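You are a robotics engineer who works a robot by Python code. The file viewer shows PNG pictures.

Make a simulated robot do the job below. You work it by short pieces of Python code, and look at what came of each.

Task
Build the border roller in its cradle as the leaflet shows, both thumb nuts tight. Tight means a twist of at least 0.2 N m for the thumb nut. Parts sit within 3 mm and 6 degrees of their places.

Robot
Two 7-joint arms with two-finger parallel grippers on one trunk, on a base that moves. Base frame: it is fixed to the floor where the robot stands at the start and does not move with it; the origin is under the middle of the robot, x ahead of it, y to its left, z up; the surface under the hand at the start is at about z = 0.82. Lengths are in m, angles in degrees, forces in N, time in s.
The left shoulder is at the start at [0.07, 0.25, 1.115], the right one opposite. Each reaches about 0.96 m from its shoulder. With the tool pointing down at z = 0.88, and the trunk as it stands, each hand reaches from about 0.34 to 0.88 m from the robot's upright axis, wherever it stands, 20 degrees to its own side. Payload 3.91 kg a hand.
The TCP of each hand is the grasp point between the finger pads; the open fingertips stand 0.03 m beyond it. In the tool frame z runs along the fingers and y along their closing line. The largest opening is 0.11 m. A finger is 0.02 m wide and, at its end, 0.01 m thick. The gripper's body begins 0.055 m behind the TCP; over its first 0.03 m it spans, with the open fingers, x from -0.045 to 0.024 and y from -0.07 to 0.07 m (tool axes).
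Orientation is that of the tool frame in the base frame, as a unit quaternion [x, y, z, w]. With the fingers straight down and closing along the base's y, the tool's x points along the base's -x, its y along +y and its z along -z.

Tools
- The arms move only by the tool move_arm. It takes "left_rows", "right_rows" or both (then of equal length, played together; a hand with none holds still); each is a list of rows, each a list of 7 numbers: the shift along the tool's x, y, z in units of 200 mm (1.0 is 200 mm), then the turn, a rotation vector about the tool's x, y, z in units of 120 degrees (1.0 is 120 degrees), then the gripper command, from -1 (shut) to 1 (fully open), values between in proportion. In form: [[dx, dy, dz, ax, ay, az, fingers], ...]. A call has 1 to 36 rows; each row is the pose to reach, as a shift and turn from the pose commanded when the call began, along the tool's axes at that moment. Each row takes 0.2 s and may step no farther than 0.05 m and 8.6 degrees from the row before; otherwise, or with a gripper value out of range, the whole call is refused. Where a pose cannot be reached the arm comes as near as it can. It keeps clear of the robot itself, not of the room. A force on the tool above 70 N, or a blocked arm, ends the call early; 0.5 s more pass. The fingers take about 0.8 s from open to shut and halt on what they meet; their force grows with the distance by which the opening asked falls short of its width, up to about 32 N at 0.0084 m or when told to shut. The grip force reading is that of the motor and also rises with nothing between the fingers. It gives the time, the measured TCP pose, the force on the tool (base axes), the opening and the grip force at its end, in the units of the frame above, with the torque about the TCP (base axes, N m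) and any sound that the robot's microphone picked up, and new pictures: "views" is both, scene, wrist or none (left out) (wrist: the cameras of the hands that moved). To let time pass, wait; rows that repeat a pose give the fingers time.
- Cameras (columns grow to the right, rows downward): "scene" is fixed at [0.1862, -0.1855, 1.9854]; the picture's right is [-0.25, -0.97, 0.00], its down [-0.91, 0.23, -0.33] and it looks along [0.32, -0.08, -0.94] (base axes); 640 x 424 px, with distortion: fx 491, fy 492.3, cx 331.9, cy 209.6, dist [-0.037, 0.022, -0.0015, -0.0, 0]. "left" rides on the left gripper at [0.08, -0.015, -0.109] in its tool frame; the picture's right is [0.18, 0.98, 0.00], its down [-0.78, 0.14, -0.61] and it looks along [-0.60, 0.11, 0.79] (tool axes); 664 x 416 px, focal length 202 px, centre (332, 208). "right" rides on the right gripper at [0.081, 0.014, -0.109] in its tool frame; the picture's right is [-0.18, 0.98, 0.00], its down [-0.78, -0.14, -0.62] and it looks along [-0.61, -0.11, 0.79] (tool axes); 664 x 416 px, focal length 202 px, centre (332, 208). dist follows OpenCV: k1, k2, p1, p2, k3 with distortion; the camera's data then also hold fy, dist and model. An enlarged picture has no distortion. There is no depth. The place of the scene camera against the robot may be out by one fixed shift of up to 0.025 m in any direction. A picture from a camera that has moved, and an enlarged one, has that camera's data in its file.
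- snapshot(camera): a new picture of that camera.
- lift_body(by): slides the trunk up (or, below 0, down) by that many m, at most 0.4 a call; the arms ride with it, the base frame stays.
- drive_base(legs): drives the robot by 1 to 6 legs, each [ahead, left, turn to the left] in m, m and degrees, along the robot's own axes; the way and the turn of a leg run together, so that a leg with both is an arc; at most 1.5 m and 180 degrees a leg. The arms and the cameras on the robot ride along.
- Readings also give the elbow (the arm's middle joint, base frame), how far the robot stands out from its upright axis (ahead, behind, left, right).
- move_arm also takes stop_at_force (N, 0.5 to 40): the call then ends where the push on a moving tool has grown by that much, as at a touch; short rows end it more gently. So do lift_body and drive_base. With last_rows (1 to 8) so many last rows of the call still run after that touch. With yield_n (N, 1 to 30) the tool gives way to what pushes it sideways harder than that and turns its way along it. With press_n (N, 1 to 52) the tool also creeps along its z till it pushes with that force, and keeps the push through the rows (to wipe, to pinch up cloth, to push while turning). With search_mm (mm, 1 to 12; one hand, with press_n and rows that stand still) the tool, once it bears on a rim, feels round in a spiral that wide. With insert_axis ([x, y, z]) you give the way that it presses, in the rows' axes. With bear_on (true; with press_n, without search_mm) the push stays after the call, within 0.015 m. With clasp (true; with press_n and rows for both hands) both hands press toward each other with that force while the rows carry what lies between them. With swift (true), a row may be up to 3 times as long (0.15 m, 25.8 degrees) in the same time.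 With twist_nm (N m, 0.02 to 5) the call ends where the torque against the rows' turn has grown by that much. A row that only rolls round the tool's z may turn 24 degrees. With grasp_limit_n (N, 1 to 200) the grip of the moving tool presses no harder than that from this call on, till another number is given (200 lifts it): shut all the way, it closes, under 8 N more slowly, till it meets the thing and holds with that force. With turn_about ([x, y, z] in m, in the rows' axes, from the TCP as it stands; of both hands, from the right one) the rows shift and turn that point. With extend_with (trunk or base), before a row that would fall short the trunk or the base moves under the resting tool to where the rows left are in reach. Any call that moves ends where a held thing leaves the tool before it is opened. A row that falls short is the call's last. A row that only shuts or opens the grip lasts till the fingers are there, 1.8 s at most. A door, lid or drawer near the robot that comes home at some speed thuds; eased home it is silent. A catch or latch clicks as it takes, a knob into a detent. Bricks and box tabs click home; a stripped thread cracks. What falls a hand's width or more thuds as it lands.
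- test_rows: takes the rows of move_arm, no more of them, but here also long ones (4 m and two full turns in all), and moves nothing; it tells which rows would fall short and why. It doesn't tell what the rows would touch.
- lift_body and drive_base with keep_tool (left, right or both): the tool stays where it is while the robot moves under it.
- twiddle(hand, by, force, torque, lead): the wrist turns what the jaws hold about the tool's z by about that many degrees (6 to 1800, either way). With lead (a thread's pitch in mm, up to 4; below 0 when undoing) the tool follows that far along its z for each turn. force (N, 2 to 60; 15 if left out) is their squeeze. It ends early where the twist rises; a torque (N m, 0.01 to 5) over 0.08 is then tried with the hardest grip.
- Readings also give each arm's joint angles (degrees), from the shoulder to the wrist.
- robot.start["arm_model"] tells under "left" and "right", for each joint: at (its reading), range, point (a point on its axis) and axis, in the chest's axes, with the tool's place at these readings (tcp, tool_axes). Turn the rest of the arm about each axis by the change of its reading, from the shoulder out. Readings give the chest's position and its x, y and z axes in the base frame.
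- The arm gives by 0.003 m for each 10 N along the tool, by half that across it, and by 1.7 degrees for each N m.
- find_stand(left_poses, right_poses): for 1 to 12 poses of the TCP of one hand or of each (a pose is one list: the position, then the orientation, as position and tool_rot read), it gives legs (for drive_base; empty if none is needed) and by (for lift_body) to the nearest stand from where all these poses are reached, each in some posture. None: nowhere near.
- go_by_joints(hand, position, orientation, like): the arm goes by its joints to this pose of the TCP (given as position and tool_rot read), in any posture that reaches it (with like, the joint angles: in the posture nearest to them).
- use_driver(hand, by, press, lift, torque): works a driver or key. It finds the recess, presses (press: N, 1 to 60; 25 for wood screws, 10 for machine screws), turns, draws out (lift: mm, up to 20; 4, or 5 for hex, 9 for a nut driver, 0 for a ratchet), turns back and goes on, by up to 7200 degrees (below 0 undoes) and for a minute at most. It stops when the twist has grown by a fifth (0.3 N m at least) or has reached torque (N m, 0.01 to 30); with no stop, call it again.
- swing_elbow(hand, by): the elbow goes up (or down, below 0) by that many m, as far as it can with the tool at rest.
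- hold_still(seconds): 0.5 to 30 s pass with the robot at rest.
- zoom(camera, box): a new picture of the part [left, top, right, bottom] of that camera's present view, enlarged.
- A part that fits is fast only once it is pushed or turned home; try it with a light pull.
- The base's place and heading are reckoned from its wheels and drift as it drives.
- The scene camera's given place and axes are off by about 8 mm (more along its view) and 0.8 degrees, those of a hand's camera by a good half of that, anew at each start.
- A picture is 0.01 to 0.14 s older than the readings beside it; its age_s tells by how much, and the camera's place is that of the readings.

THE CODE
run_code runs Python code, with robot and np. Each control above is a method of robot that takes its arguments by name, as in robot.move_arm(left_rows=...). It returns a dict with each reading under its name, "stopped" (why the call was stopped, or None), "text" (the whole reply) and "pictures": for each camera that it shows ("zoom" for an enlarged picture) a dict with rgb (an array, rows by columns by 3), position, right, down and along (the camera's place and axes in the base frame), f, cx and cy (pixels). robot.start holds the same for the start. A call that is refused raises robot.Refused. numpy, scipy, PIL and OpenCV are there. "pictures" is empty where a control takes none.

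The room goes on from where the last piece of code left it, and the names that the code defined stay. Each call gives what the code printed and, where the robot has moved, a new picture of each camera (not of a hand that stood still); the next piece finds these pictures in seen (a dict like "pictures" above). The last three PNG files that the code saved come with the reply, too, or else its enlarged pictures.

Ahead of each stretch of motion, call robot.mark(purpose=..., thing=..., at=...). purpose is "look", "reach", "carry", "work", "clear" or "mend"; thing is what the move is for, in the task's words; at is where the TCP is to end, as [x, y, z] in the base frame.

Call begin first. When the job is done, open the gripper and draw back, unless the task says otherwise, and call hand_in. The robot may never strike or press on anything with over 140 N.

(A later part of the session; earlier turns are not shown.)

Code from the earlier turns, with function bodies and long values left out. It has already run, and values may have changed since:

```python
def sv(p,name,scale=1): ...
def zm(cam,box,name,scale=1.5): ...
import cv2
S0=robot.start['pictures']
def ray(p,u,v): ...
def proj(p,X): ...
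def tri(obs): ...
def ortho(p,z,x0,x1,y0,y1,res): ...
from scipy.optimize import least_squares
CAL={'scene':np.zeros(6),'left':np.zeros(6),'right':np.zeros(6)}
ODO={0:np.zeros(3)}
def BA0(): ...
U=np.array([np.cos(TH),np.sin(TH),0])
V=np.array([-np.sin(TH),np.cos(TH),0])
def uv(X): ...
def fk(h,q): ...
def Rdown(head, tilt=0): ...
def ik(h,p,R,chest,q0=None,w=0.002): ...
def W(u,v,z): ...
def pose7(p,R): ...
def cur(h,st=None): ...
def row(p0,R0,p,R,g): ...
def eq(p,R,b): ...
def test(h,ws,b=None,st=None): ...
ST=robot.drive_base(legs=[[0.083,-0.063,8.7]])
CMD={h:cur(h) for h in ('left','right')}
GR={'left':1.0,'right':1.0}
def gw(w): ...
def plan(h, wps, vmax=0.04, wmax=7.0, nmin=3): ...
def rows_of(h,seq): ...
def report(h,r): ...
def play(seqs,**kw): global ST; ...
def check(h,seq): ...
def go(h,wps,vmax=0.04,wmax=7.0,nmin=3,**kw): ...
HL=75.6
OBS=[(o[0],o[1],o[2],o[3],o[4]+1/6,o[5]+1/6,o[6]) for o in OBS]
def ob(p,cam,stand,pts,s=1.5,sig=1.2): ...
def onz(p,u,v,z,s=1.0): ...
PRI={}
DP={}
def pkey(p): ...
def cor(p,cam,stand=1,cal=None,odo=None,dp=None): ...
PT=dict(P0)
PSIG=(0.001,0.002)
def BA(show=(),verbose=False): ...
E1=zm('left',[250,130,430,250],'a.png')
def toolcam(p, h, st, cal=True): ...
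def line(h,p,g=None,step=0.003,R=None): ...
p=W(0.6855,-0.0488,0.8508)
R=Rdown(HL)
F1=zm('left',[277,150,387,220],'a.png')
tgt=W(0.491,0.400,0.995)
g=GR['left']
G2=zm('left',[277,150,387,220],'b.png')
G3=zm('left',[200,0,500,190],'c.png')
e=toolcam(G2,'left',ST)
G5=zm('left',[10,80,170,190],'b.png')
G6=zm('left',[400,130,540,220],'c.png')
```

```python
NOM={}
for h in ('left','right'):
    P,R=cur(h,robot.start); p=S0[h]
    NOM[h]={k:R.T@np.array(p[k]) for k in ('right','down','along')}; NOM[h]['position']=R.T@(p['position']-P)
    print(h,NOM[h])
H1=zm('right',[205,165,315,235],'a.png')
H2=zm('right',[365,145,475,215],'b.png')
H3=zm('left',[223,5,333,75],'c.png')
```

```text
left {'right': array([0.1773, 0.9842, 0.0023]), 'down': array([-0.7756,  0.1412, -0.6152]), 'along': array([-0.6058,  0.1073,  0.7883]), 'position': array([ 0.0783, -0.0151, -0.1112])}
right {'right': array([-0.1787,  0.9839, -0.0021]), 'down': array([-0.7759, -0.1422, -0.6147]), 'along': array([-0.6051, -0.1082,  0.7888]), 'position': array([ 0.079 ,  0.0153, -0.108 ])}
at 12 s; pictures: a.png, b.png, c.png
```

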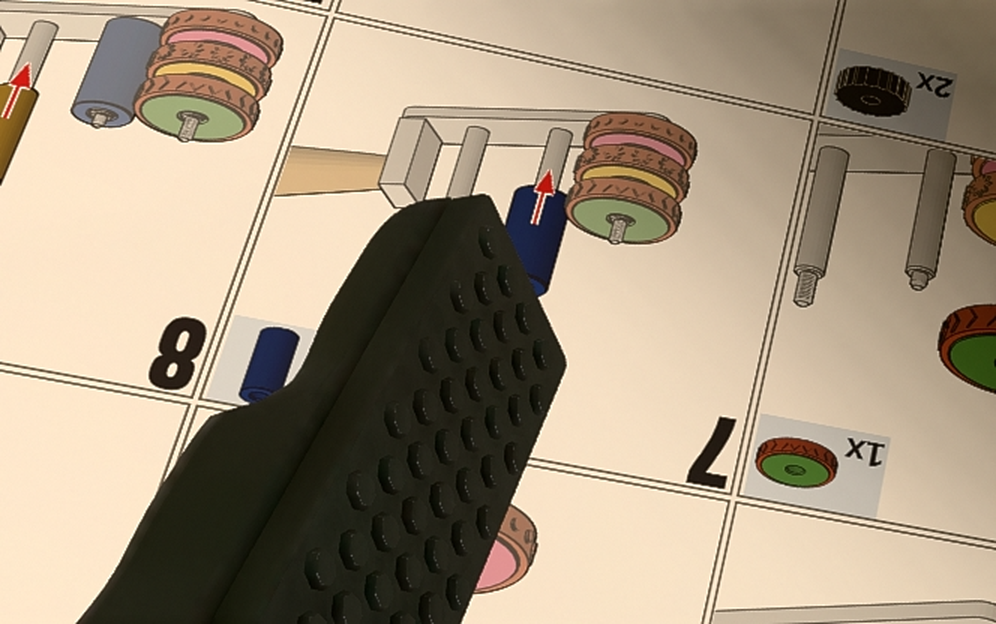

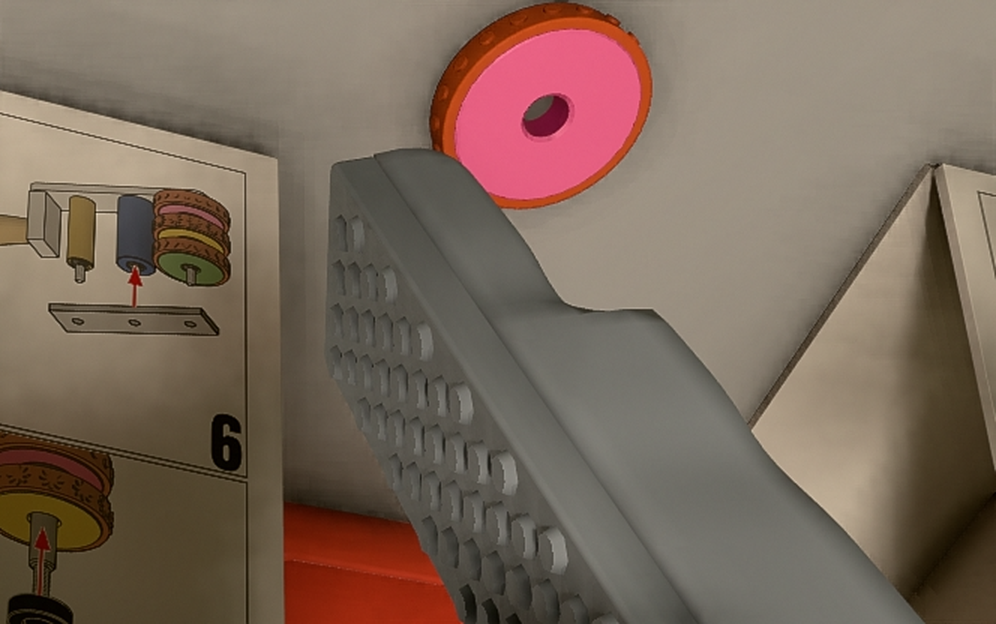

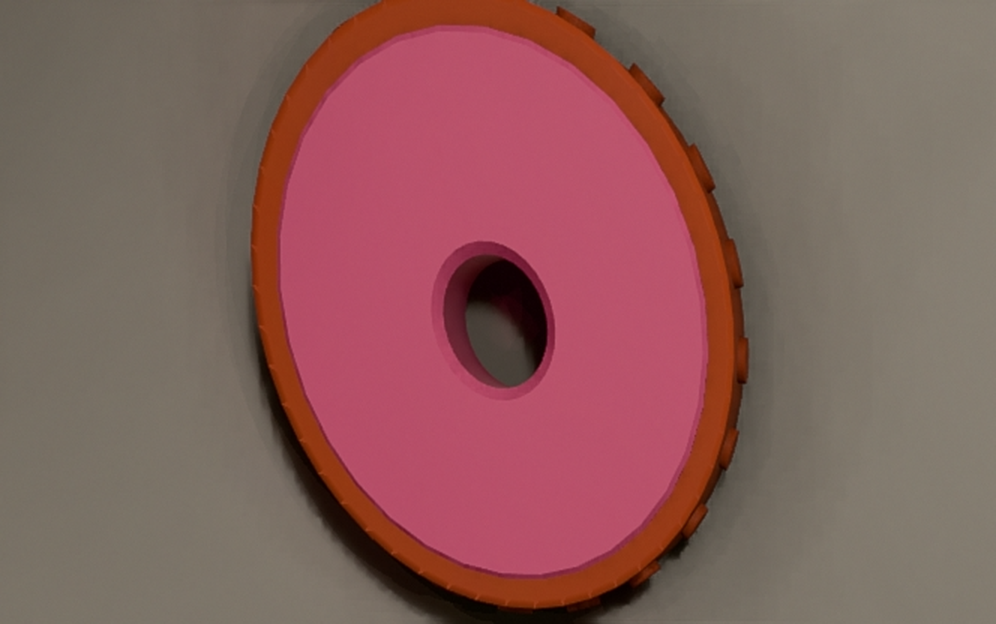

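```python
def mkaxes(right,along):
    a=np.array(along)/np.linalg.norm(along); r=np.array(right)-a*(a@np.array(right)); r/=np.linalg.norm(r); return dict(right=r,down=np.cross(a,r),along=a)
NOM['left']=dict(position=np.array([0.080,-0.015,-0.1094]),**mkaxes([0.177,0.9842,0.0],[-0.605,0.109,0.7886]))
NOM['right']=dict(position=np.array([0.0806,0.0143,-0.109]),**mkaxes([-0.1787,0.9839,-0.001],[-0.6055,-0.1085,0.7885]))
def tcam(p,h,cal=None):
    q=dict(NOM[h]); q.update(f=p['f'],cx=p['cx'],cy=p['cy'],rgb=p['rgb'])
    return cor(q,h,1,cal,None,{})
TOB=[(G2,'left',258,165,(0.01,-1,0.042)),(G2,'left',752,250,(0.01,1,0.042)),(G2,'left',697,432,(-0.01,1,0.042)),
     (E1,'left',210,183,(0.01,-1,0.0728)),(E1,'left',705,265,(0.01,1,0.0728)),
     (H1,'right',489,196,(0.01,-1,0.1102)),(H1,'right',566,362,(-0.01,-1,0.1102)),(H2,'right',332,164,(0.01,1,0.1102))]
NB=[0.001]
def BA(show=(),verbose=False):
    cnt={}
    for o in OBS: cnt.setdefault(o[3],set()).add(pkey(o[0]))
    names=sorted(n for n in cnt if len(cnt[n])>1 or n in PRI)
    O=[o for o in OBS if o[3] in names]
    keys=sorted({pkey(o[0]) for o in O if o[1]!='scene'})
    X0=np.array([PT[n] if n in PT else (PRI[n][0] if n in PRI else tri([(cor(o[0],o[1],o[2]),o[4],o[5],1) for o in O if o[3]==n])[0]) for n in names])
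    G={}
    for o in O: G.setdefault(id(o[0]),[]).append(o)
    GG=[(g[0],np.array([names.index(o[3]) for o in g]),np.array([[o[4],o[5]] for o in g]),np.array([[o[6]] for o in g])) for g in G.values()]
    nk=len(keys); b0=22+6*nk
    def un(x): return {'scene':x[:6],'left':x[6:12],'right':x[12:18]},x[18:21],x[21],dict(zip(keys,x[22:b0].reshape(-1,6))),x[b0:].reshape(-1,3)
    def f(x):
        cal,odo,nb,dp,X=un(x); r=[]
        for o,ii,px,sg in GG:
            r.append(((proj(cor(o[0],o[1],o[2],cal,odo,dp),X[ii])-px)/sg).ravel())
        for p,h,u,v,(tx,sy,w) in TOB:
            r.append((proj(tcam(p,h,cal),np.array([tx,sy*(w/2+nb),0.03]))[0]-[u/1.5,v/1.5])/2.0)
        r+=[x[:3]/0.015,x[3:6]/0.01,x[6:9]/0.003,x[9:12]/0.005,x[12:15]/0.003,x[15:18]/0.005,odo/[0.004,0.004,0.006],[(nb-0.001)/0.001],(x[22:b0].reshape(-1,6)/np.repeat(PSIG,3)).ravel()]
        for n,(p,sg) in PRI.items():
            if n in names: r.append((X[names.index(n)]-p)/sg)
        return np.concatenate(r)
    x0=np.r_[CAL['scene'],CAL['left'],CAL['right'],ODO[0],NB,np.array([DP.get(k,np.zeros(6)) for k in keys]).ravel(),X0.ravel()]
    s=least_squares(f,x0,x_scale=0.001,loss='soft_l1',f_scale=2.0,max_nfev=12)
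    cal,odo,nb,dp,X=un(s.x); CAL.update(cal); ODO[0]=odo; NB[0]=nb; DP.update(dp); PT.update(dict(zip(names,X)))
    C=np.linalg.inv(s.jac.T@s.jac); sd=np.sqrt(np.diag(C))
    print('cost',round(s.cost,1),'n',len(O),'odo',odo,'nb',round(nb,4))
    for i,c in enumerate(('scene','left','right')): print(' ',c,np.round(CAL[c]*1000,1),'sd',np.round(sd[6*i:6*i+6]*1000,1))
    i=0
    for g in G.values():
        for o in g:
            e=s.fun[i:i+2]; i+=2
            if np.abs(e).max()>2.5: print('  outlier',o[1],o[2],o[3],np.round(e*o[6],1))
    print('  tips',np.round(s.fun[i:i+2*len(TOB)]*2,1))
    for n in (names if verbose else show): print(' ',n,uv(PT[n]),'sd',np.round(sd[b0+3*names.index(n):][:3]*1000,1))
ob(G5,'left',1,dict(brass=(163,270),sp2=(517,445),lL_base=(702,236)))
ob(G6,'left',1,dict(roll=(668,257),sp1=(210,511)))
ob(G3,'left',1,dict(lL_BR=(283,494)))
ob(H3,'left',1,dict(pink2=(493,321)))
ob(H2,'right',1,dict(pink2=(548,118)))
PRI['lL_base']=(PT['lL_base']*[1,1,0]+[0,0,0.8225],np.array([1,1,0.001]))
PRI['pink']=(PT['pink']*[1,1,0]+[0,0,0.8315],np.array([1,1,0.001]))
BA(verbose=True)
e=tcam(F1,'left'); print(e['position'])
for z in (0.018,0.019,0.02): print('held wheel',onz(e,494,332,z,1.5),np.linalg.norm(onz(e,200,283,z,1.5)-onz(e,790,382,z,1.5)))
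print({k:np.round(v*1000,1) for k,v in DP.items()})
```

```text
cost 18.5 n 83 odo [ 0.0016 -0.0013  0.    ] nb 0.0009
  scene [  3.5   1.9  11.4  -0.2   2.8 -11.6] sd [4.9 6.  2.9 4.9 4.  2.4]
  left [ 1.9 -2.3 -1.8  1.  -2.2 -5.7] sd [0.5 0.5 1.  3.  3.  2.2]
  right [ 1.2 -2.4 -1.6  7.   4.1 -0.6] sd [0.5 0.5 0.8 3.1 2.5 2.1]
  tips [-0.4  0.6  1.1 -1.   0.3 -0.3 -0.   0.1 -1.   0.2 -1.2 -3.2  1.9  2.7 -0.3  0.4]
  brass [0.912  0.0591 0.8699] sd [1.4 1.  1.1]
  cFH [0.5217 0.1872 0.8215] sd [1.1 1.3 1.8]
  cFP [0.5218 0.4214 0.8328] sd [3.2 4.  8. ]
  cNH [0.4507 0.1867 0.824 ] sd [1.1 1.3 1.8]
  cNP [0.4532 0.4255 0.8257] sd [2.3 3.4 6.1]
  green [ 0.5726 -0.6102  0.8311] sd [1.7 4.2 5.8]
  hend [0.4857 0.1661 0.8604] sd [1.1 1.2 1.7]
  lL_BR [0.6687 0.0562 0.8239] sd [0.9 0.9 1.4]
  lL_TR [0.8181 0.0565 1.0834] sd [1.9 1.3 1.9]
  lL_base [0.859  0.0562 0.8221] sd [1.2 0.9 0.9]
  lR_BL [ 0.7058 -0.111   0.8234] sd [0.9 0.8 1.4]
  lR_TL [ 0.856  -0.1141  1.0833] sd [1.7 1.5 1.8]
  nutL [0.5651 0.3563 0.8294] sd [1.4 1.8 2.2]
  nutR [ 0.5155 -0.5186  0.8256] sd [ 3.4  9.5 20.6]
  p1 [0.4874 0.3836 0.9034] sd [1.6 2.2 3.5]
  pink [ 0.6837 -0.0523  0.8316] sd [0.7 0.7 0.8]
  pink2 [ 0.6761 -0.0535  0.8361] sd [1.1 0.7 3.6]
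  pl_l [ 0.7462 -0.5748  0.8219] sd [3.1 4.9 7.3]
  pl_m [ 0.7358 -0.6139  0.8225] sd [2.8 5.  6.7]
  pl_r [ 0.7259 -0.653   0.8219] sd [2.5 5.1 6.3]
  roll [0.4308 0.0111 0.8705] sd [0.9 0.9 1.2]
  sp1 [0.4467 0.0992 0.8262] sd [1.  1.  1.4]
  sp2 [0.9193 0.1139 0.8264] sd [1.9 1.3 1.4]
  yellow [ 0.8351 -0.6472  0.829 ] sd [3.6 5.5 6.6]
[ 0.0832 -0.0137 -0.1094]
held wheel [ 0.0047 -0.0003  0.018 ] 0.049979643357081806
held wheel [ 0.0041 -0.0002  0.019 ] 0.05037208023419291
held wheel [ 0.0035 -0.0001  0.02  ] 0.050764517111304024
{(np.float64(0.309), np.float64(-0.4171), np.float64(1.2532)): array([ 0.4,  0.1, -0.2, -0.2, -0.1, -0. ]), (np.float64(0.4568), np.float64(-0.4207), np.float64(1.2544)): array([-0.2, -0.1,  0. , -0.2,  0.5, -0.3]), (np.float64(0.4578), np.float64(-0.4221), np.float64(1.2534)): array([-0.7, -0.2,  0.2,  0.6,  0.8,  0.8]), (np.float64(0.4985), np.float64(-0.0126), np.float64(1.2394)): array([-0.3, -0.2, -0.1, -0.1,  0.5, -0.3]), (np.float64(0.5811), np.float64(0.0064), np.float64(1.2397)): array([ 0.5,  0. , -0.1,  0. , -0.7, -0.2]), (np.float64(0.651), np.float64(-0.3032), np.float64(1.0519)): array([-0.6, -0.4,  0.6,  0.4, -0.4, -1. ]), (np.float64(0.6454), np.float64(-0.302), np.float64(0.971)): array([-0. ,  0.2,  0.1, -0.1,  0.1,  0.8]), (np.float64(0.4585), np.float64(-0.4263), np.float64(1.2523)): array([ 0., -0.,  0., -0., -0., -0.]), (np.float64(0.59), np.float64(-0.2081), np.float64(1.0756)): array([ 0.9,  0.6, -0.3, -0.1, -0.5,  0.7])}
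at 12 s; pictures: none, as the robot has not moved
```

```python
X=onz(cor(H3,'left'),493,321,0.832,1.5); print(uv(X))
CMD['left']=(cur('left')[0],Rdown(HL))
robot.mark(purpose='mend',thing='pink wheel',at=[X[0],X[1],0.8505])
go('left',[(np.r_[X[:2],0.905]-0.008*U+0.01*V,Rdown(HL),gw(0.07)),(np.r_[X[:2],0.856],Rdown(HL),gw(0.07))],vmax=0.035)
F2=zm('left',[277,150,387,220],'a.png')
```

```text
[ 0.677  -0.0535  0.832 ]
left t 13.9 stop None | uvz [ 0.6766 -0.0523  0.8566] res mm [-0.4  1.2  0.6] deg [-0.29 -0.37  0.18] F uvz [-0.1 -0.  -0.3] M [-0.01, -0.01, 0.01] w 0.0698 gf 0.1 q [88.0, -16.1, -98.4, 65.9, -89.1, 81.5, -30.9]
    ["left joints allow a turn about the tool's z of: [140.0, -200.0]"]
at 14 s; pictures: scene, right, left, a.png
```

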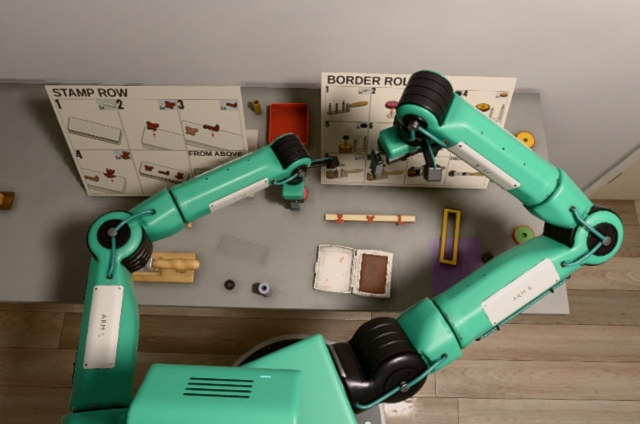

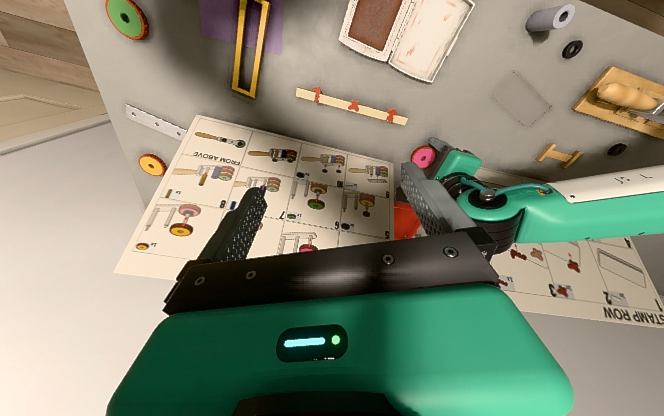

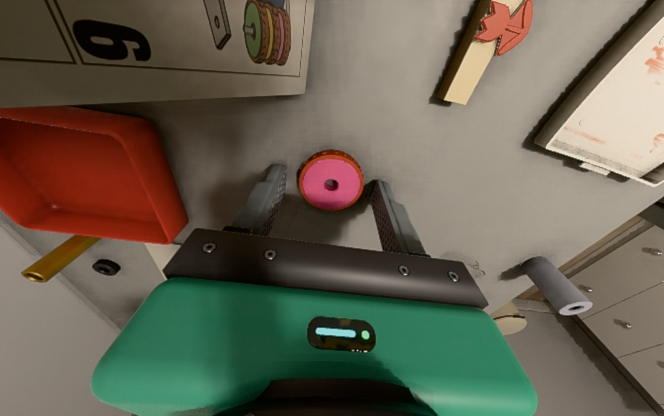

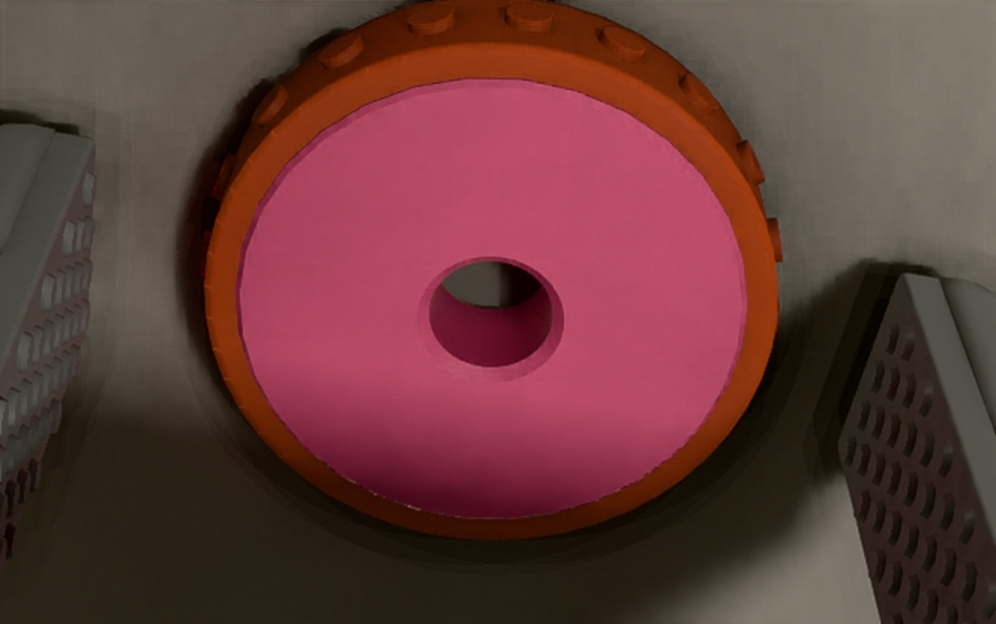

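```python
from scipy.ndimage import map_coordinates, gaussian_filter
def basis(n):
    n=np.array(n,float); n/=np.linalg.norm(n); a=np.array([1.,0,0])-n*n[0]; a/=np.linalg.norm(a); return a,np.cross(n,a),n
def circ(q,c,r,w=0.0012,ang=(0,360),n=(0,0,1),it=3,sign=0,fixr=False):
    # fit a circle in the plane through c with normal n; returns centre, radius, rms, edge pixels
    a,b,n=basis(n); img=gaussian_filter(q['rgb'].astype(float),(1,1,0)); c=np.array(c,float)
    th=np.radians(np.linspace(ang[0],ang[1],90,endpoint=False)); D=np.outer(np.cos(th),a)+np.outer(np.sin(th),b)
    for k in range(it):
        t=np.linspace(-w,w,41); P=c+D[:,None,:]*(r+t)[None,:,None]; px=proj(q,P.reshape(-1,3))-0.5
        prof=np.stack([map_coordinates(img[...,i],[px[:,1],px[:,0]],order=1,mode='nearest') for i in range(3)],-1).reshape(len(th),41,3)
        gr=np.gradient(prof,axis=1); g=np.linalg.norm(gr,axis=2) if sign==0 else sign*gr.sum(2)
        j=g[:,1:-1].argmax(1)+1; i=np.arange(len(th)); den=g[i,j-1]-2*g[i,j]+g[i,j+1]
        off=np.clip(0.5*(g[i,j-1]-g[i,j+1])/np.where(den==0,-1,den),-1,1)
        E=c+D*(r+t[j]+off*(t[1]-t[0]))[:,None]; e2=np.stack([(E-c)@a,(E-c)@b],1)
        s=least_squares(lambda x:np.linalg.norm(e2-x[:2],axis=1)-(r if fixr else x[2]),[0,0,r],loss='cauchy',f_scale=0.0001)
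        c=c+s.x[0]*a+s.x[1]*b; r=r if fixr else s.x[2]; w=max(w*0.6,0.0004)
    return c,r,float(np.median(np.abs(s.fun))),proj(q,E)
def draw(q,name,circles=(),pts=(),s=1.5):
    im=cv2.resize(q['rgb'],None,fx=s,fy=s,interpolation=cv2.INTER_CUBIC).copy()
    for cc in circles:
        c,r=cc[0],cc[1]; a,b,n=basis(cc[2] if len(cc)>2 and np.ndim(cc[2])==1 else (0,0,1)); th=np.linspace(0,2*np.pi,48,endpoint=False)
        for u,v in proj(q,c+r*(np.outer(np.cos(th),a)+np.outer(np.sin(th),b)))*s: cv2.circle(im,(int(u),int(v)),1,(0,255,255),-1)
        pts=list(pts)+[c]
    for X in pts:
        u,v=(proj(q,X)[0]*s).astype(int); cv2.drawMarker(im,(int(u),int(v)),(0,255,0),cv2.MARKER_CROSS,9,1)
    sv(im,name)
def at_r(q,c,r,rt):  # slide along the ray so that the radius becomes rt
    return q['position']+(c-q['position'])*rt/r
e=tcam(F1,'left'); c,r,m,_=circ(e,onz(e,494,332,0.018,1.5),0.0222); c2,r2,m2,_=circ(e,c+[0,0,0.0003],0.025,ang=(100,260),w=0.0008); print(c,r,m,c2,r2,m2)
RP=r
e=tcam(F2,'left'); c,r,m,_=circ(e,onz(e,491,318,0.024,1.5),0.0222); print(c,r,m,at_r(e,c,r,RP))
c3,r3,m3,_=circ(e,c,0.0065,w=0.0006); print(c3,r3,m3)
draw(e,'a.png',[(c,r),(c3,r3),(c+[0,0,0.001],0.0055),(c+[0,0,0.011],0.0055),(c+[0,0,0.012],0.025)])
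```

```text
[ 0.0048 -0.0002  0.018 ] 0.021846808041554408 7.950730966350787e-05 [ 0.0049 -0.0003  0.0183] 0.0246934537133998 2.4341791233789198e-05
[ 0.0024 -0.      0.024 ] 0.02192586347991168 9.265128344728389e-05 [ 0.0027 -0.0001  0.0235]
[ 0.002  -0.0002  0.024 ] 0.006385230028474765 2.1709686294313878e-05
at 14 s; pictures: a.png
```

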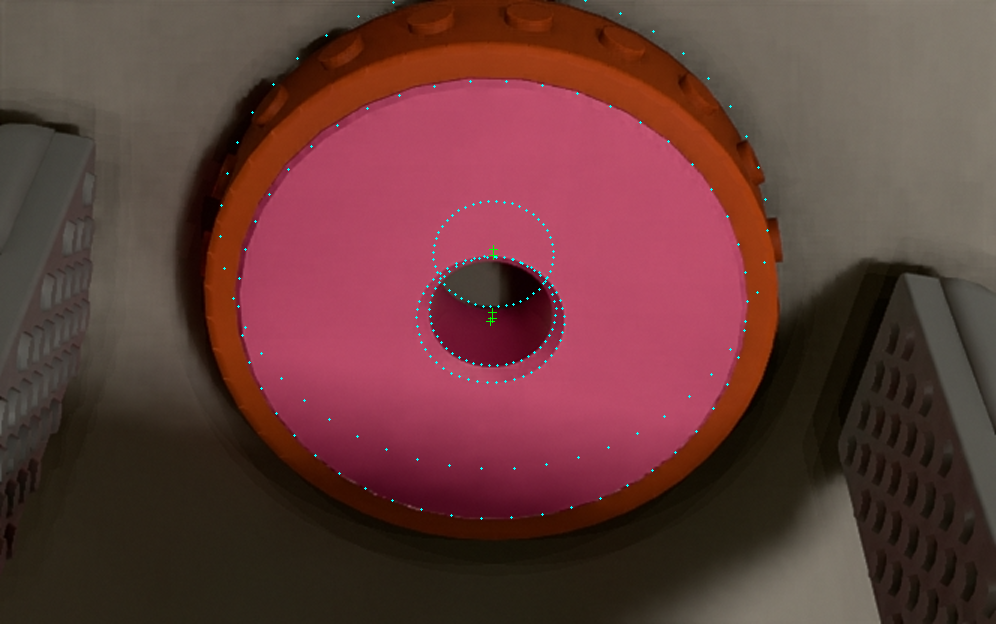

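```python
RP=0.022
p0,R=CMD['left']; p=p0+R@np.array([0.0018,-0.0002,0.0062])
seq=[(p0+R@np.array([0.0015,0,0.004]),R,gw(0.062)),(p,R,gw(0.056)),(p,R,gw(0.056))]+[(p,R,gw(0.046)),(p,R,-1),(p,R,-1),(p,R,-1)]
seq+=[(p+[0,0,dz],R,-1) for dz in (0.002,0.006,0.012,0.018,0.022,0.024)]
r=play({'left':seq})
F3=zm('left',[277,150,387,220],'a.png')
e=tcam(F3,'left'); c,r,m,_=circ(e,np.array([0,0,0.0185]),0.022,w=0.002); print(c,r,m,at_r(e,c,r,RP))
draw(e,'a.png',[(c,r)])
```

```text
left t 17.0 stop None | uvz [ 0.6764 -0.0515  0.8745] res mm [-0.8  3.7  0.7] deg [-0.2  -0.3   0.11] F uvz [0.6 0.6 0.9] M [0.01, 0.0, 0.01] w 0.0506 gf 31.4 q [89.4, -16.1, -97.2, 66.1, -88.0, 82.9, -30.9]
    ["left joints allow a turn about the tool's z of: [140.0, -200.0]"]
[ 0.0009 -0.0002  0.0185] 0.022069368730442424 8.925146765200245e-05 [ 0.0012 -0.0002  0.0181]
at 17 s; pictures: scene, left, a.png
```

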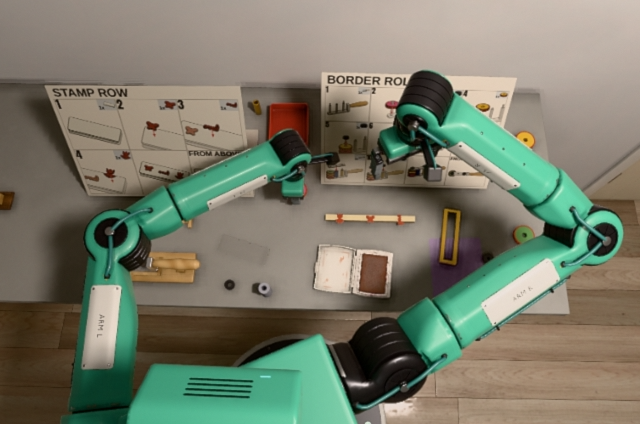

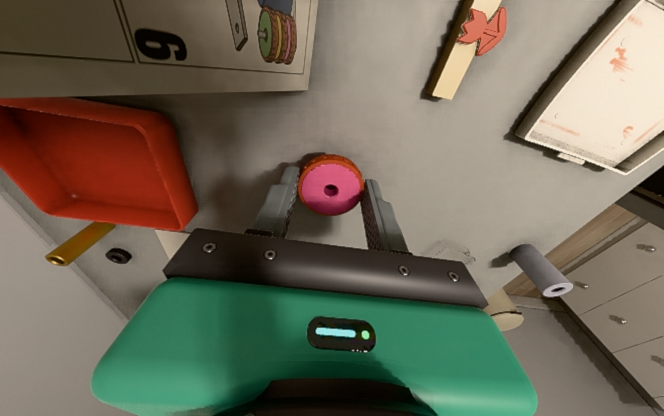

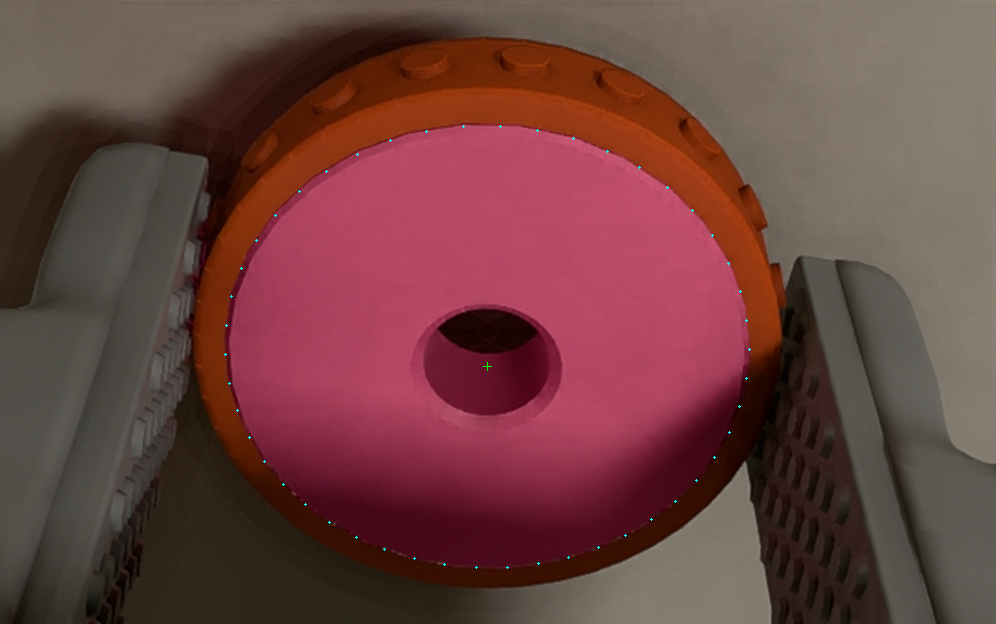

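```python
tgt=W(0.488,0.392,0.990)
robot.mark(purpose='carry',thing='pink wheel',at=list(W(0.488,0.385,0.865)))
r=go('left',[(W(0.655,-0.03,0.93),R,-1),(W(0.55,0.13,0.98),R,-1),(tgt,R,-1)],vmax=0.035)
G1=zm('left',[277,90,387,160],'a.png')
G2b=zm('left',[277,150,387,220],'b.png')
G3b=zm('left',[200,0,500,190],'c.png')
```

```text
left t 21.3 stop None | uvz [0.4848 0.3947 0.9888] res mm [-3.2  2.7 -1.2] deg [-0.2  -0.3   0.11] F uvz [0.7 0.2 0.3] M [0.0, -0.01, 0.01] w 0.0506 gf 31.4 q [99.3, 52.8, -91.3, 114.0, -82.7, 92.9, -51.8]
    ["left joints allow a turn about the tool's z of: [120.0, -220.0]"]
at 21 s; pictures: scene, left, a.png, b.png, c.png
```

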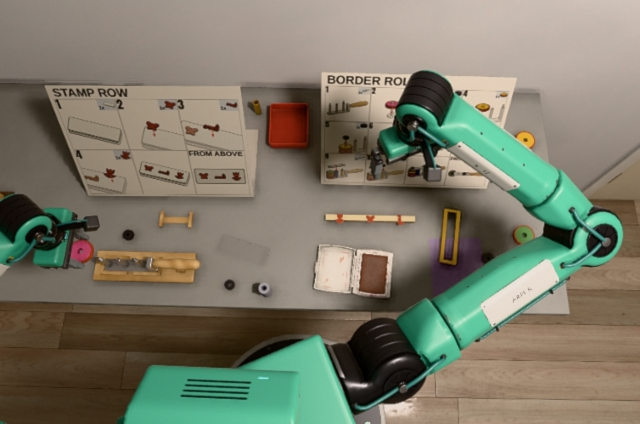

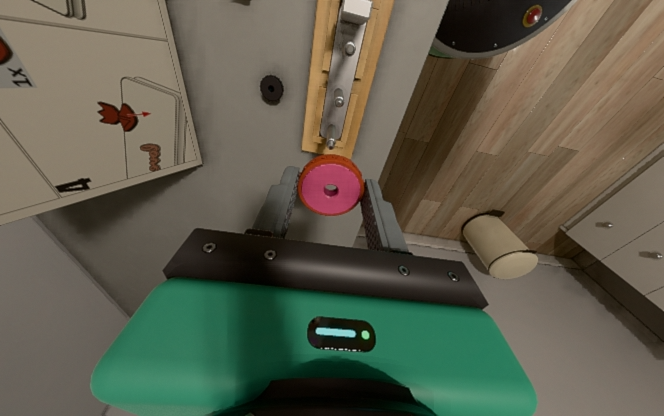

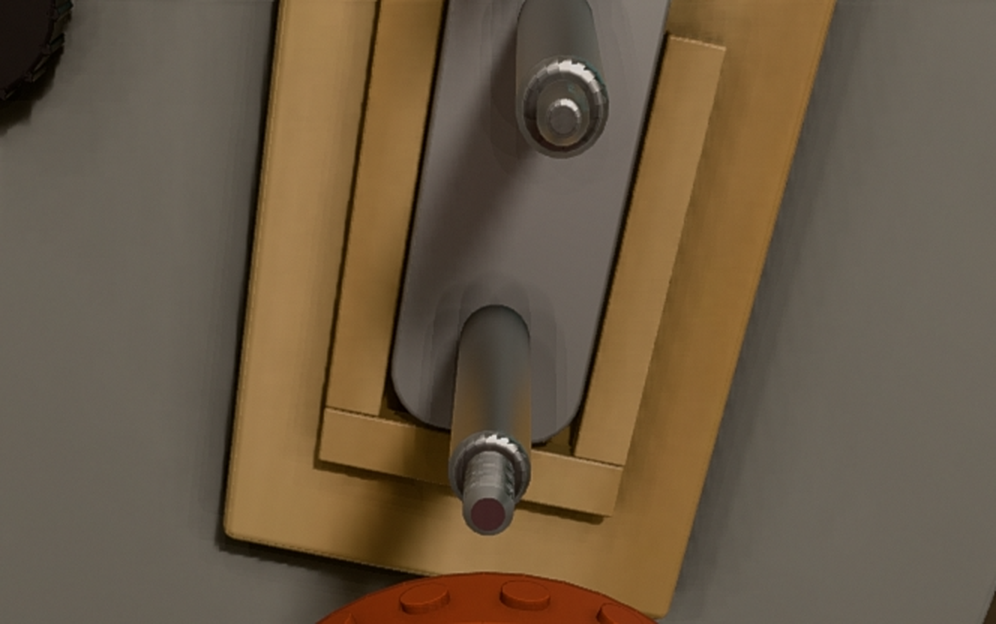

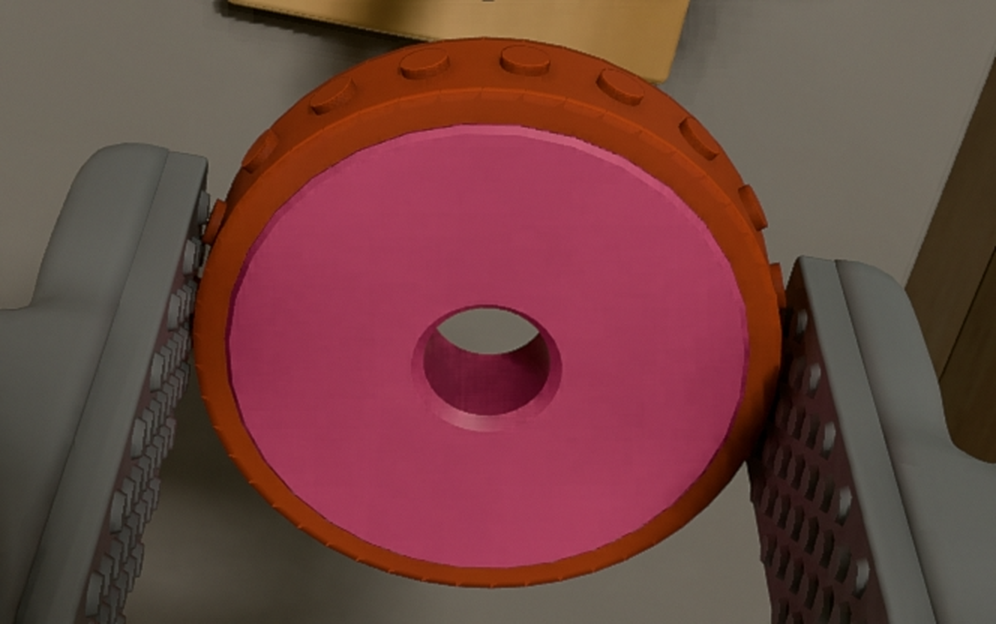

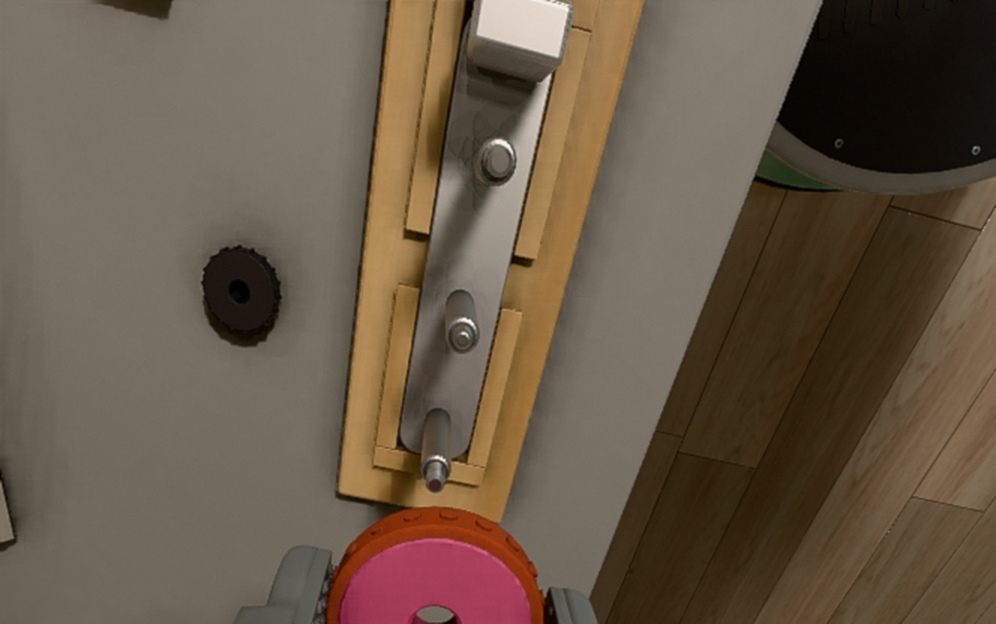

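```python
J1=zm('scene',[88,232,195,303],'a.png')
J2=zm('left',[290,10,400,80],'b.png')
J3=zm('left',[240,60,350,130],'c.png')
```

```text
at 21 s; pictures: a.png, b.png, c.png
```

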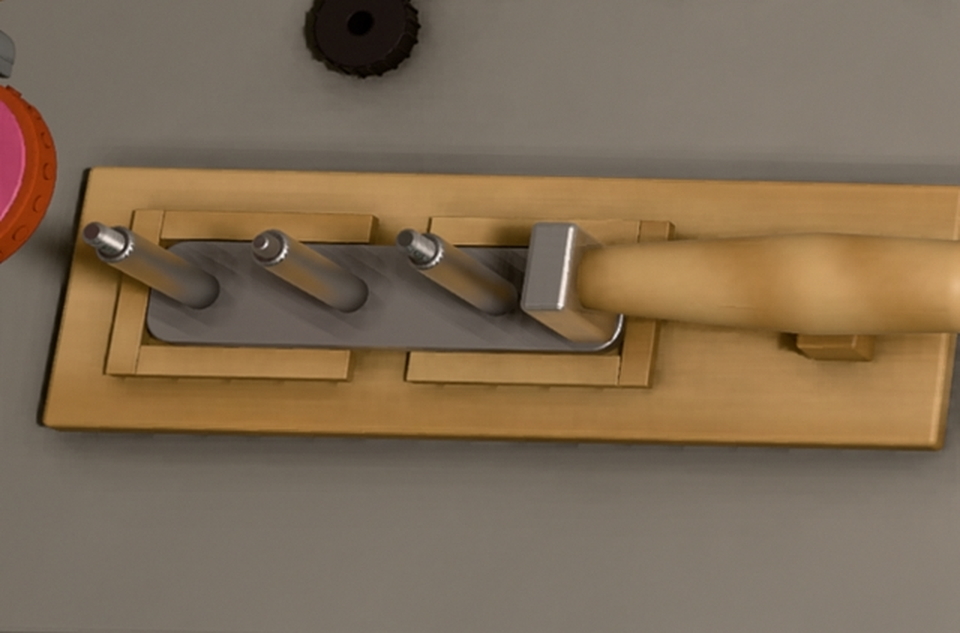

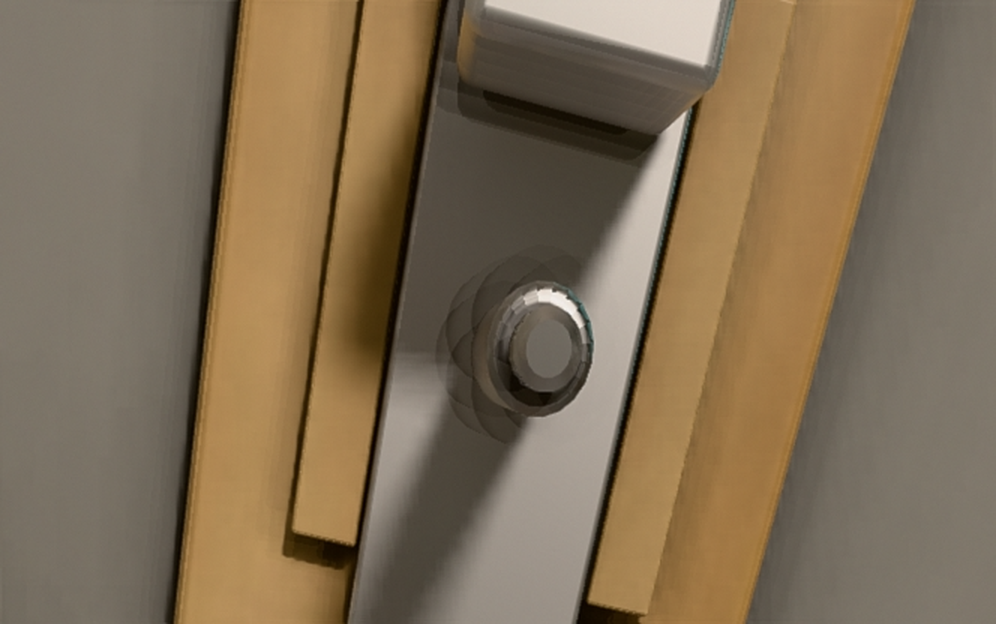

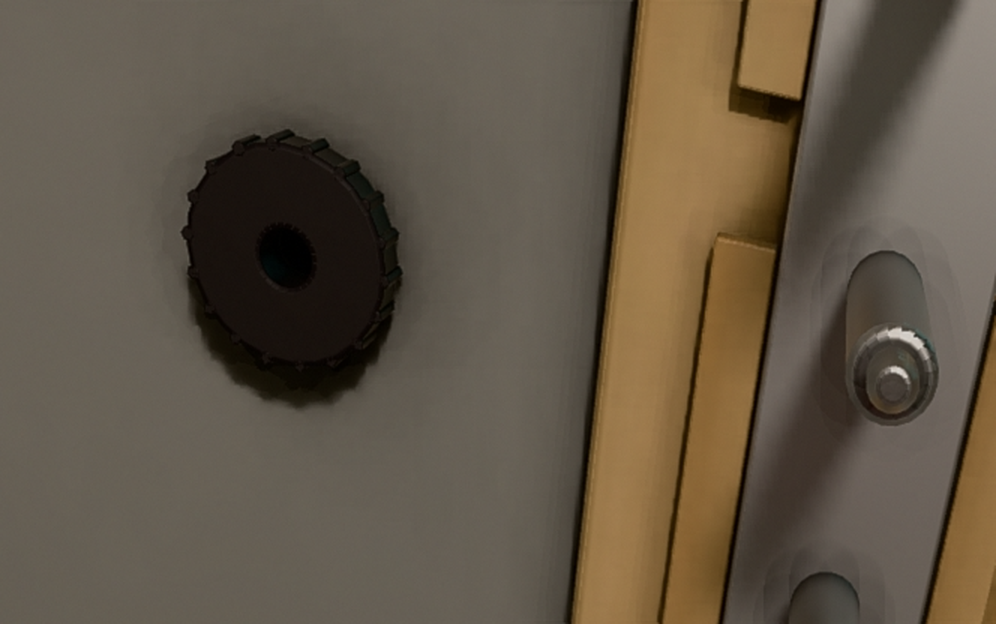

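```python
OBS=[o for o in OBS if not(o[3]=='p1' and o[1]=='scene')]
ob(J1,'scene',0,dict(p1=(91,230),p2=(261,242),p3=(406,237),fF=(134,210),fN=(107,373),fA=(374,215),fB=(404,380),fC=(431,217),fD=(346,377),nutL=(360,22)))
ob(G1,'left',1,dict(p1=(488,514),p2=(563,118),fF=(319,459),fN=(613,516),fD=(725,46)))
ob(J2,'left',1,dict(p3=(548,349),fC=(294,530),fB=(647,613)))
ob(J3,'left',1,dict(nutL=(286,258),fA=(717,233)))
ob(H1 if False else F2,'left',1,dict(pink2=(491,319)))
BA(show=['p1','p2','p3','fF','fN','fA','fB','fC','fD','nutL','sp1','roll','pink2'])
print(np.round(DP[pkey(G1)]*1000,1))
g1=tcam(G1,'left'); j2=tcam(J2,'left')
for z in (0.084,0.087,0.09,0.093):
    a=onz(g1,488,514,z,1.5); b=onz(j2,548,349,z,1.5); print(z,a,b,np.linalg.norm(a-b))
q=cor(G1,'left')
for z in (0.885,0.89):
    c,r,m,_=circ(q,onz(q,563,108,z,1.5),0.005,w=0.0006); print(uv(c),r,m)
c,r,m,_=circ(q,onz(q,488,510,0.90,1.5),0.003,w=0.0004,ang=(0,180)); print(uv(c),r,m)
```

```text
cost 23.0 n 103 odo [ 0.0014 -0.0011 -0.    ] nb 0.0009
  scene [  2.8   3.2  10.4   0.5   3.4 -11.2] sd [4.1 4.9 2.2 4.1 3.4 2. ]
  left [ 1.8 -2.3 -1.8  1.  -2.2 -5.3] sd [0.5 0.5 0.9 2.7 2.7 1.9]
  right [ 1.4 -2.2 -1.7  8.5  3.  -0.9] sd [0.4 0.5 0.7 3.  2.2 1.9]
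  tips [-0.5  0.6  1.2 -1.1  0.4 -0.4 -0.1  0.1 -1.   0.1 -1.  -3.2  2.   2.8 -0.2  0.5]
  p1 [0.4874 0.3851 0.9023] sd [0.9 1.3 2.3]
  p2 [0.4869 0.3456 0.8938] sd [0.8 1.  2.1]
  p3 [0.4864 0.3057 0.9017] sd [0.8 0.9 1.8]
  fF [0.51   0.408  0.8331] sd [1.2 1.6 3.5]
  fN [0.4651 0.4078 0.8342] sd [1.  1.4 2.5]
  fA [0.5092 0.343  0.8337] sd [0.9 1.1 2.3]
  fB [0.4642 0.3273 0.8355] sd [0.9 1.  2. ]
  fC [0.5086 0.3269 0.8352] sd [0.9 1.  2.1]
  fD [0.4646 0.3438 0.8343] sd [0.9 1.1 2. ]
  nutL [0.5648 0.3569 0.8287] sd [1.  1.1 1.6]
  sp1 [0.4463 0.0995 0.826 ] sd [0.7 0.9 1.3]
  roll [0.4303 0.0113 0.8704] sd [0.7 0.8 1.2]
  pink2 [ 0.6769 -0.0535  0.8312] sd [0.7 0.7 2. ]
[ 0.  -0.4 -0.3 -0.1  0.1  0.2]
0.084 [ 0.009  -0.0022  0.084 ] [ 0.0868 -0.001   0.084 ] 0.0777705768109035
0.087 [ 0.0078 -0.002   0.087 ] [ 0.0868 -0.0008  0.087 ] 0.07897693325512362
0.09 [ 0.0067 -0.0018  0.09  ] [ 0.0869 -0.0006  0.09  ] 0.08018328969934373
0.093 [ 0.0055 -0.0017  0.093 ] [ 0.0869 -0.0005  0.093 ] 0.08138964614356384
[0.4861 0.3464 0.885 ] 0.004521541222728301 0.00010089042322449166
[0.4864 0.3455 0.89  ] 0.004405730528733757 9.484084578580913e-05
[0.4873 0.3856 0.9   ] 0.0029791918297979955 2.8024170628369047e-05
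at 21 s; pictures: none, as the robot has not moved
```

```python
p0,R=CMD['left']; off=np.array([0.0062,-0.0017,0])
go('left',[(p0+R@(off+[0,0,0.03]),R,-1),(p0+R@(off+[0,0,0.053]),R,-1)],vmax=0.02)
r=play({'left':line('left',p0+R@(off+[0,0,0.068]),step=0.004)},stop_at_force=3)
K1=zm('left',[277,150,387,220],'a.png')
K2=zm('left',[280,40,400,150],'b.png')
```

```text
left t 22.6 stop None | uvz [0.4892 0.3874 0.9366] res mm [-0.5  1.6 -0.4] deg [-0.24 -0.62  0.18] F uvz [ 0.4 -0.9 -0.1] M [0.01, 0.01, -0.01] w 0.0506 gf 32.0 q [94.1, 52.3, -93.4, 114.8, -88.3, 88.2, -50.6]
    ["left joints allow a turn about the tool's z of: [120.0, -220.0]"]
left t 23.8 stop None | uvz [0.4887 0.3882 0.9219] res mm [-1.   2.4 -0.1] deg [-0.15 -0.55  0.18] F uvz [-0.1  0.3  0.1] M [0.01, 0.0, 0.01] w 0.0506 gf 32.0 q [92.7, 52.3, -94.0, 114.9, -89.8, 87.0, -50.6]
    ["left joints allow a turn about the tool's z of: [120.0, -220.0]"]
at 24 s; pictures: scene, left, a.png, b.png
```

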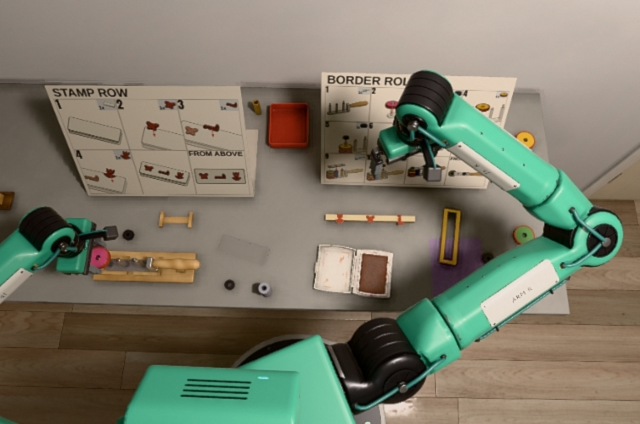

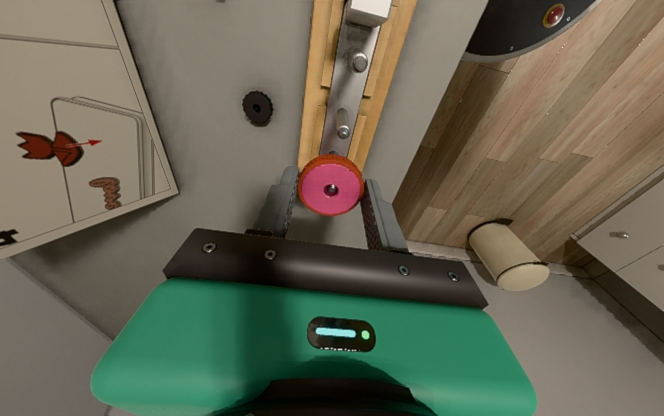

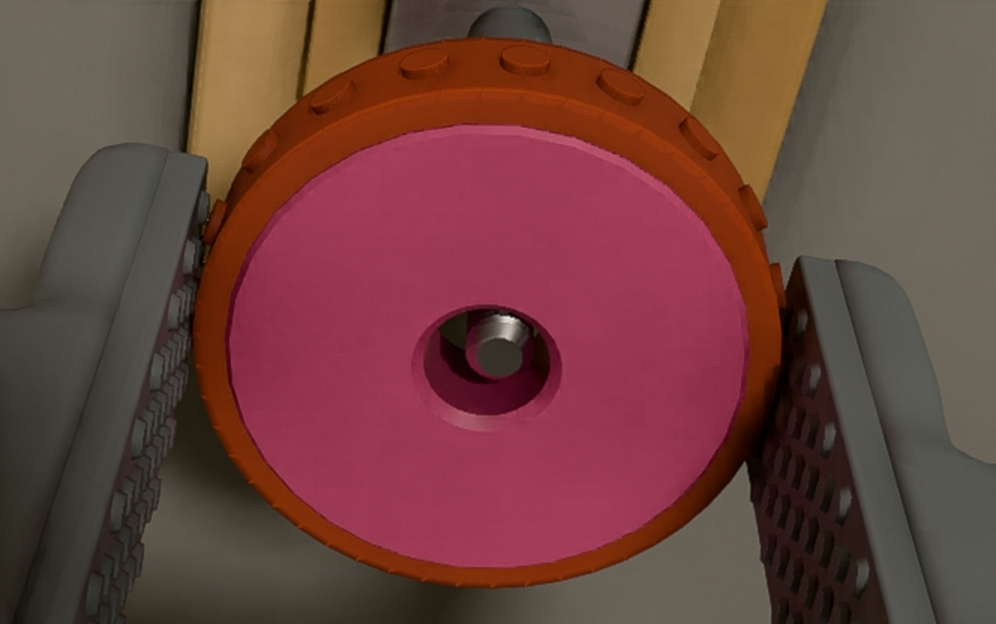

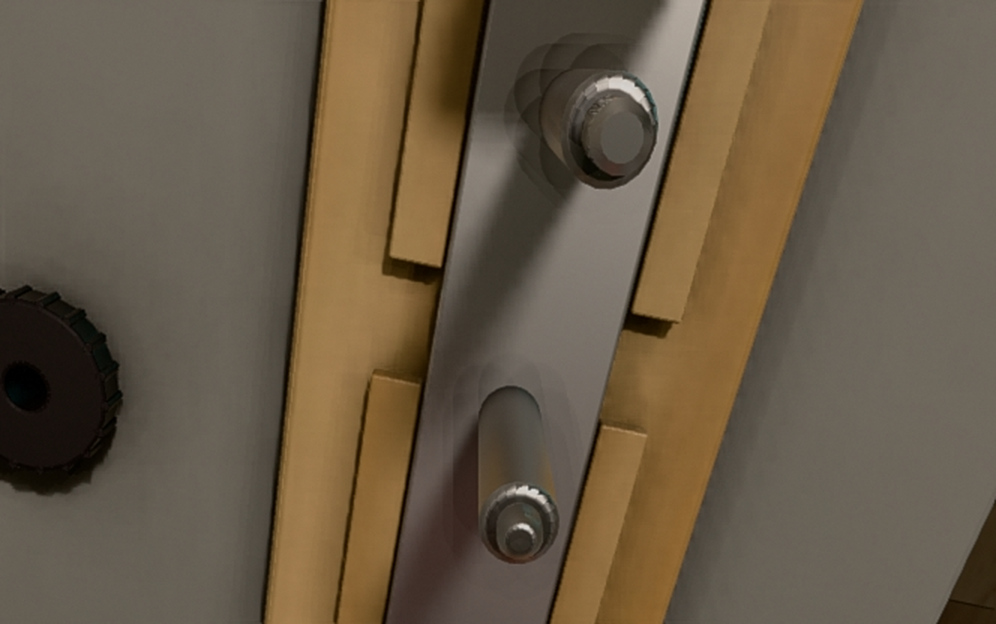

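```python
ob(K1,'left',1,dict(p1=(501,357)))
ob(K2,'left',1,dict(p3=(621,138),p2=(520,540),fC=(391,257),fB=(680,321),fA=(373,372),fD=(646,433),nutL=(25,387)))
BA(show=['p1','p2','p3','fA','nutL'])
k1=tcam(K1,'left'); k2=tcam(K2,'left')
for z in (0.019,0.02,0.021,0.022):
    a=onz(k1,501,357,z,1.5); b=onz(k2,621,138,z,1.5); print(z,a,b,np.linalg.norm(a-b))
q=cor(K2,'left')
for z in (0.835,0.837,0.839):
    c,r,m,_=circ(q,np.r_[PT['p2'][:2],z],0.005,w=0.0008,ang=(200,320),fixr=True); print(z,uv(c),r,m)
```

```text
cost 24.8 n 111 odo [ 0.0014 -0.0008 -0.0002] nb 0.0009
  scene [  3.7   3.3   9.7   0.6   2.6 -10.4] sd [4.  4.8 2.1 3.9 3.2 1.8]
  left [ 2.  -2.4 -1.9  0.2 -2.9 -4.9] sd [0.5 0.5 0.9 2.6 2.6 1.8]
  right [ 1.4 -2.2 -1.7  8.6  2.8 -0.5] sd [0.4 0.5 0.7 3.  2.2 1.8]
  tips [-0.6  0.7  1.2 -1.1  0.5 -0.6 -0.1  0.2 -1.   0.  -0.9 -3.   2.1  2.9 -0.3  0.3]
  p1 [0.4877 0.386  0.9015] sd [0.7 1.1 1.6]
  p2 [0.4872 0.3462 0.8938] sd [0.7 0.9 1.8]
  p3 [0.4868 0.3064 0.9013] sd [0.7 0.8 1.6]
  fA [0.5096 0.3438 0.8334] sd [0.8 0.9 2.1]
  nutL [0.5652 0.3576 0.8285] sd [0.9 0.9 1.5]
0.019 [0.0018 0.0008 0.019 ] [0.0806 0.0019 0.019 ] 0.07884752525139227
0.02 [0.0011 0.0009 0.02  ] [0.0806 0.002  0.02  ] 0.07946161460755616
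0.021 [0.0005 0.0011 0.021 ] [0.0806 0.0021 0.021 ] 0.08007570396372005
0.022 [-0.0001  0.0012  0.022 ] [0.0806 0.0022 0.022 ] 0.0806897933198839
0.835 [0.487  0.3464 0.835 ] 0.005 2.770159407266973e-05
0.837 [0.4872 0.346  0.837 ] 0.005 2.9759878391833958e-05
0.839 [0.4873 0.3456 0.839 ] 0.005 3.0848129864310264e-05
at 24 s; pictures: none, as the robot has not moved
```

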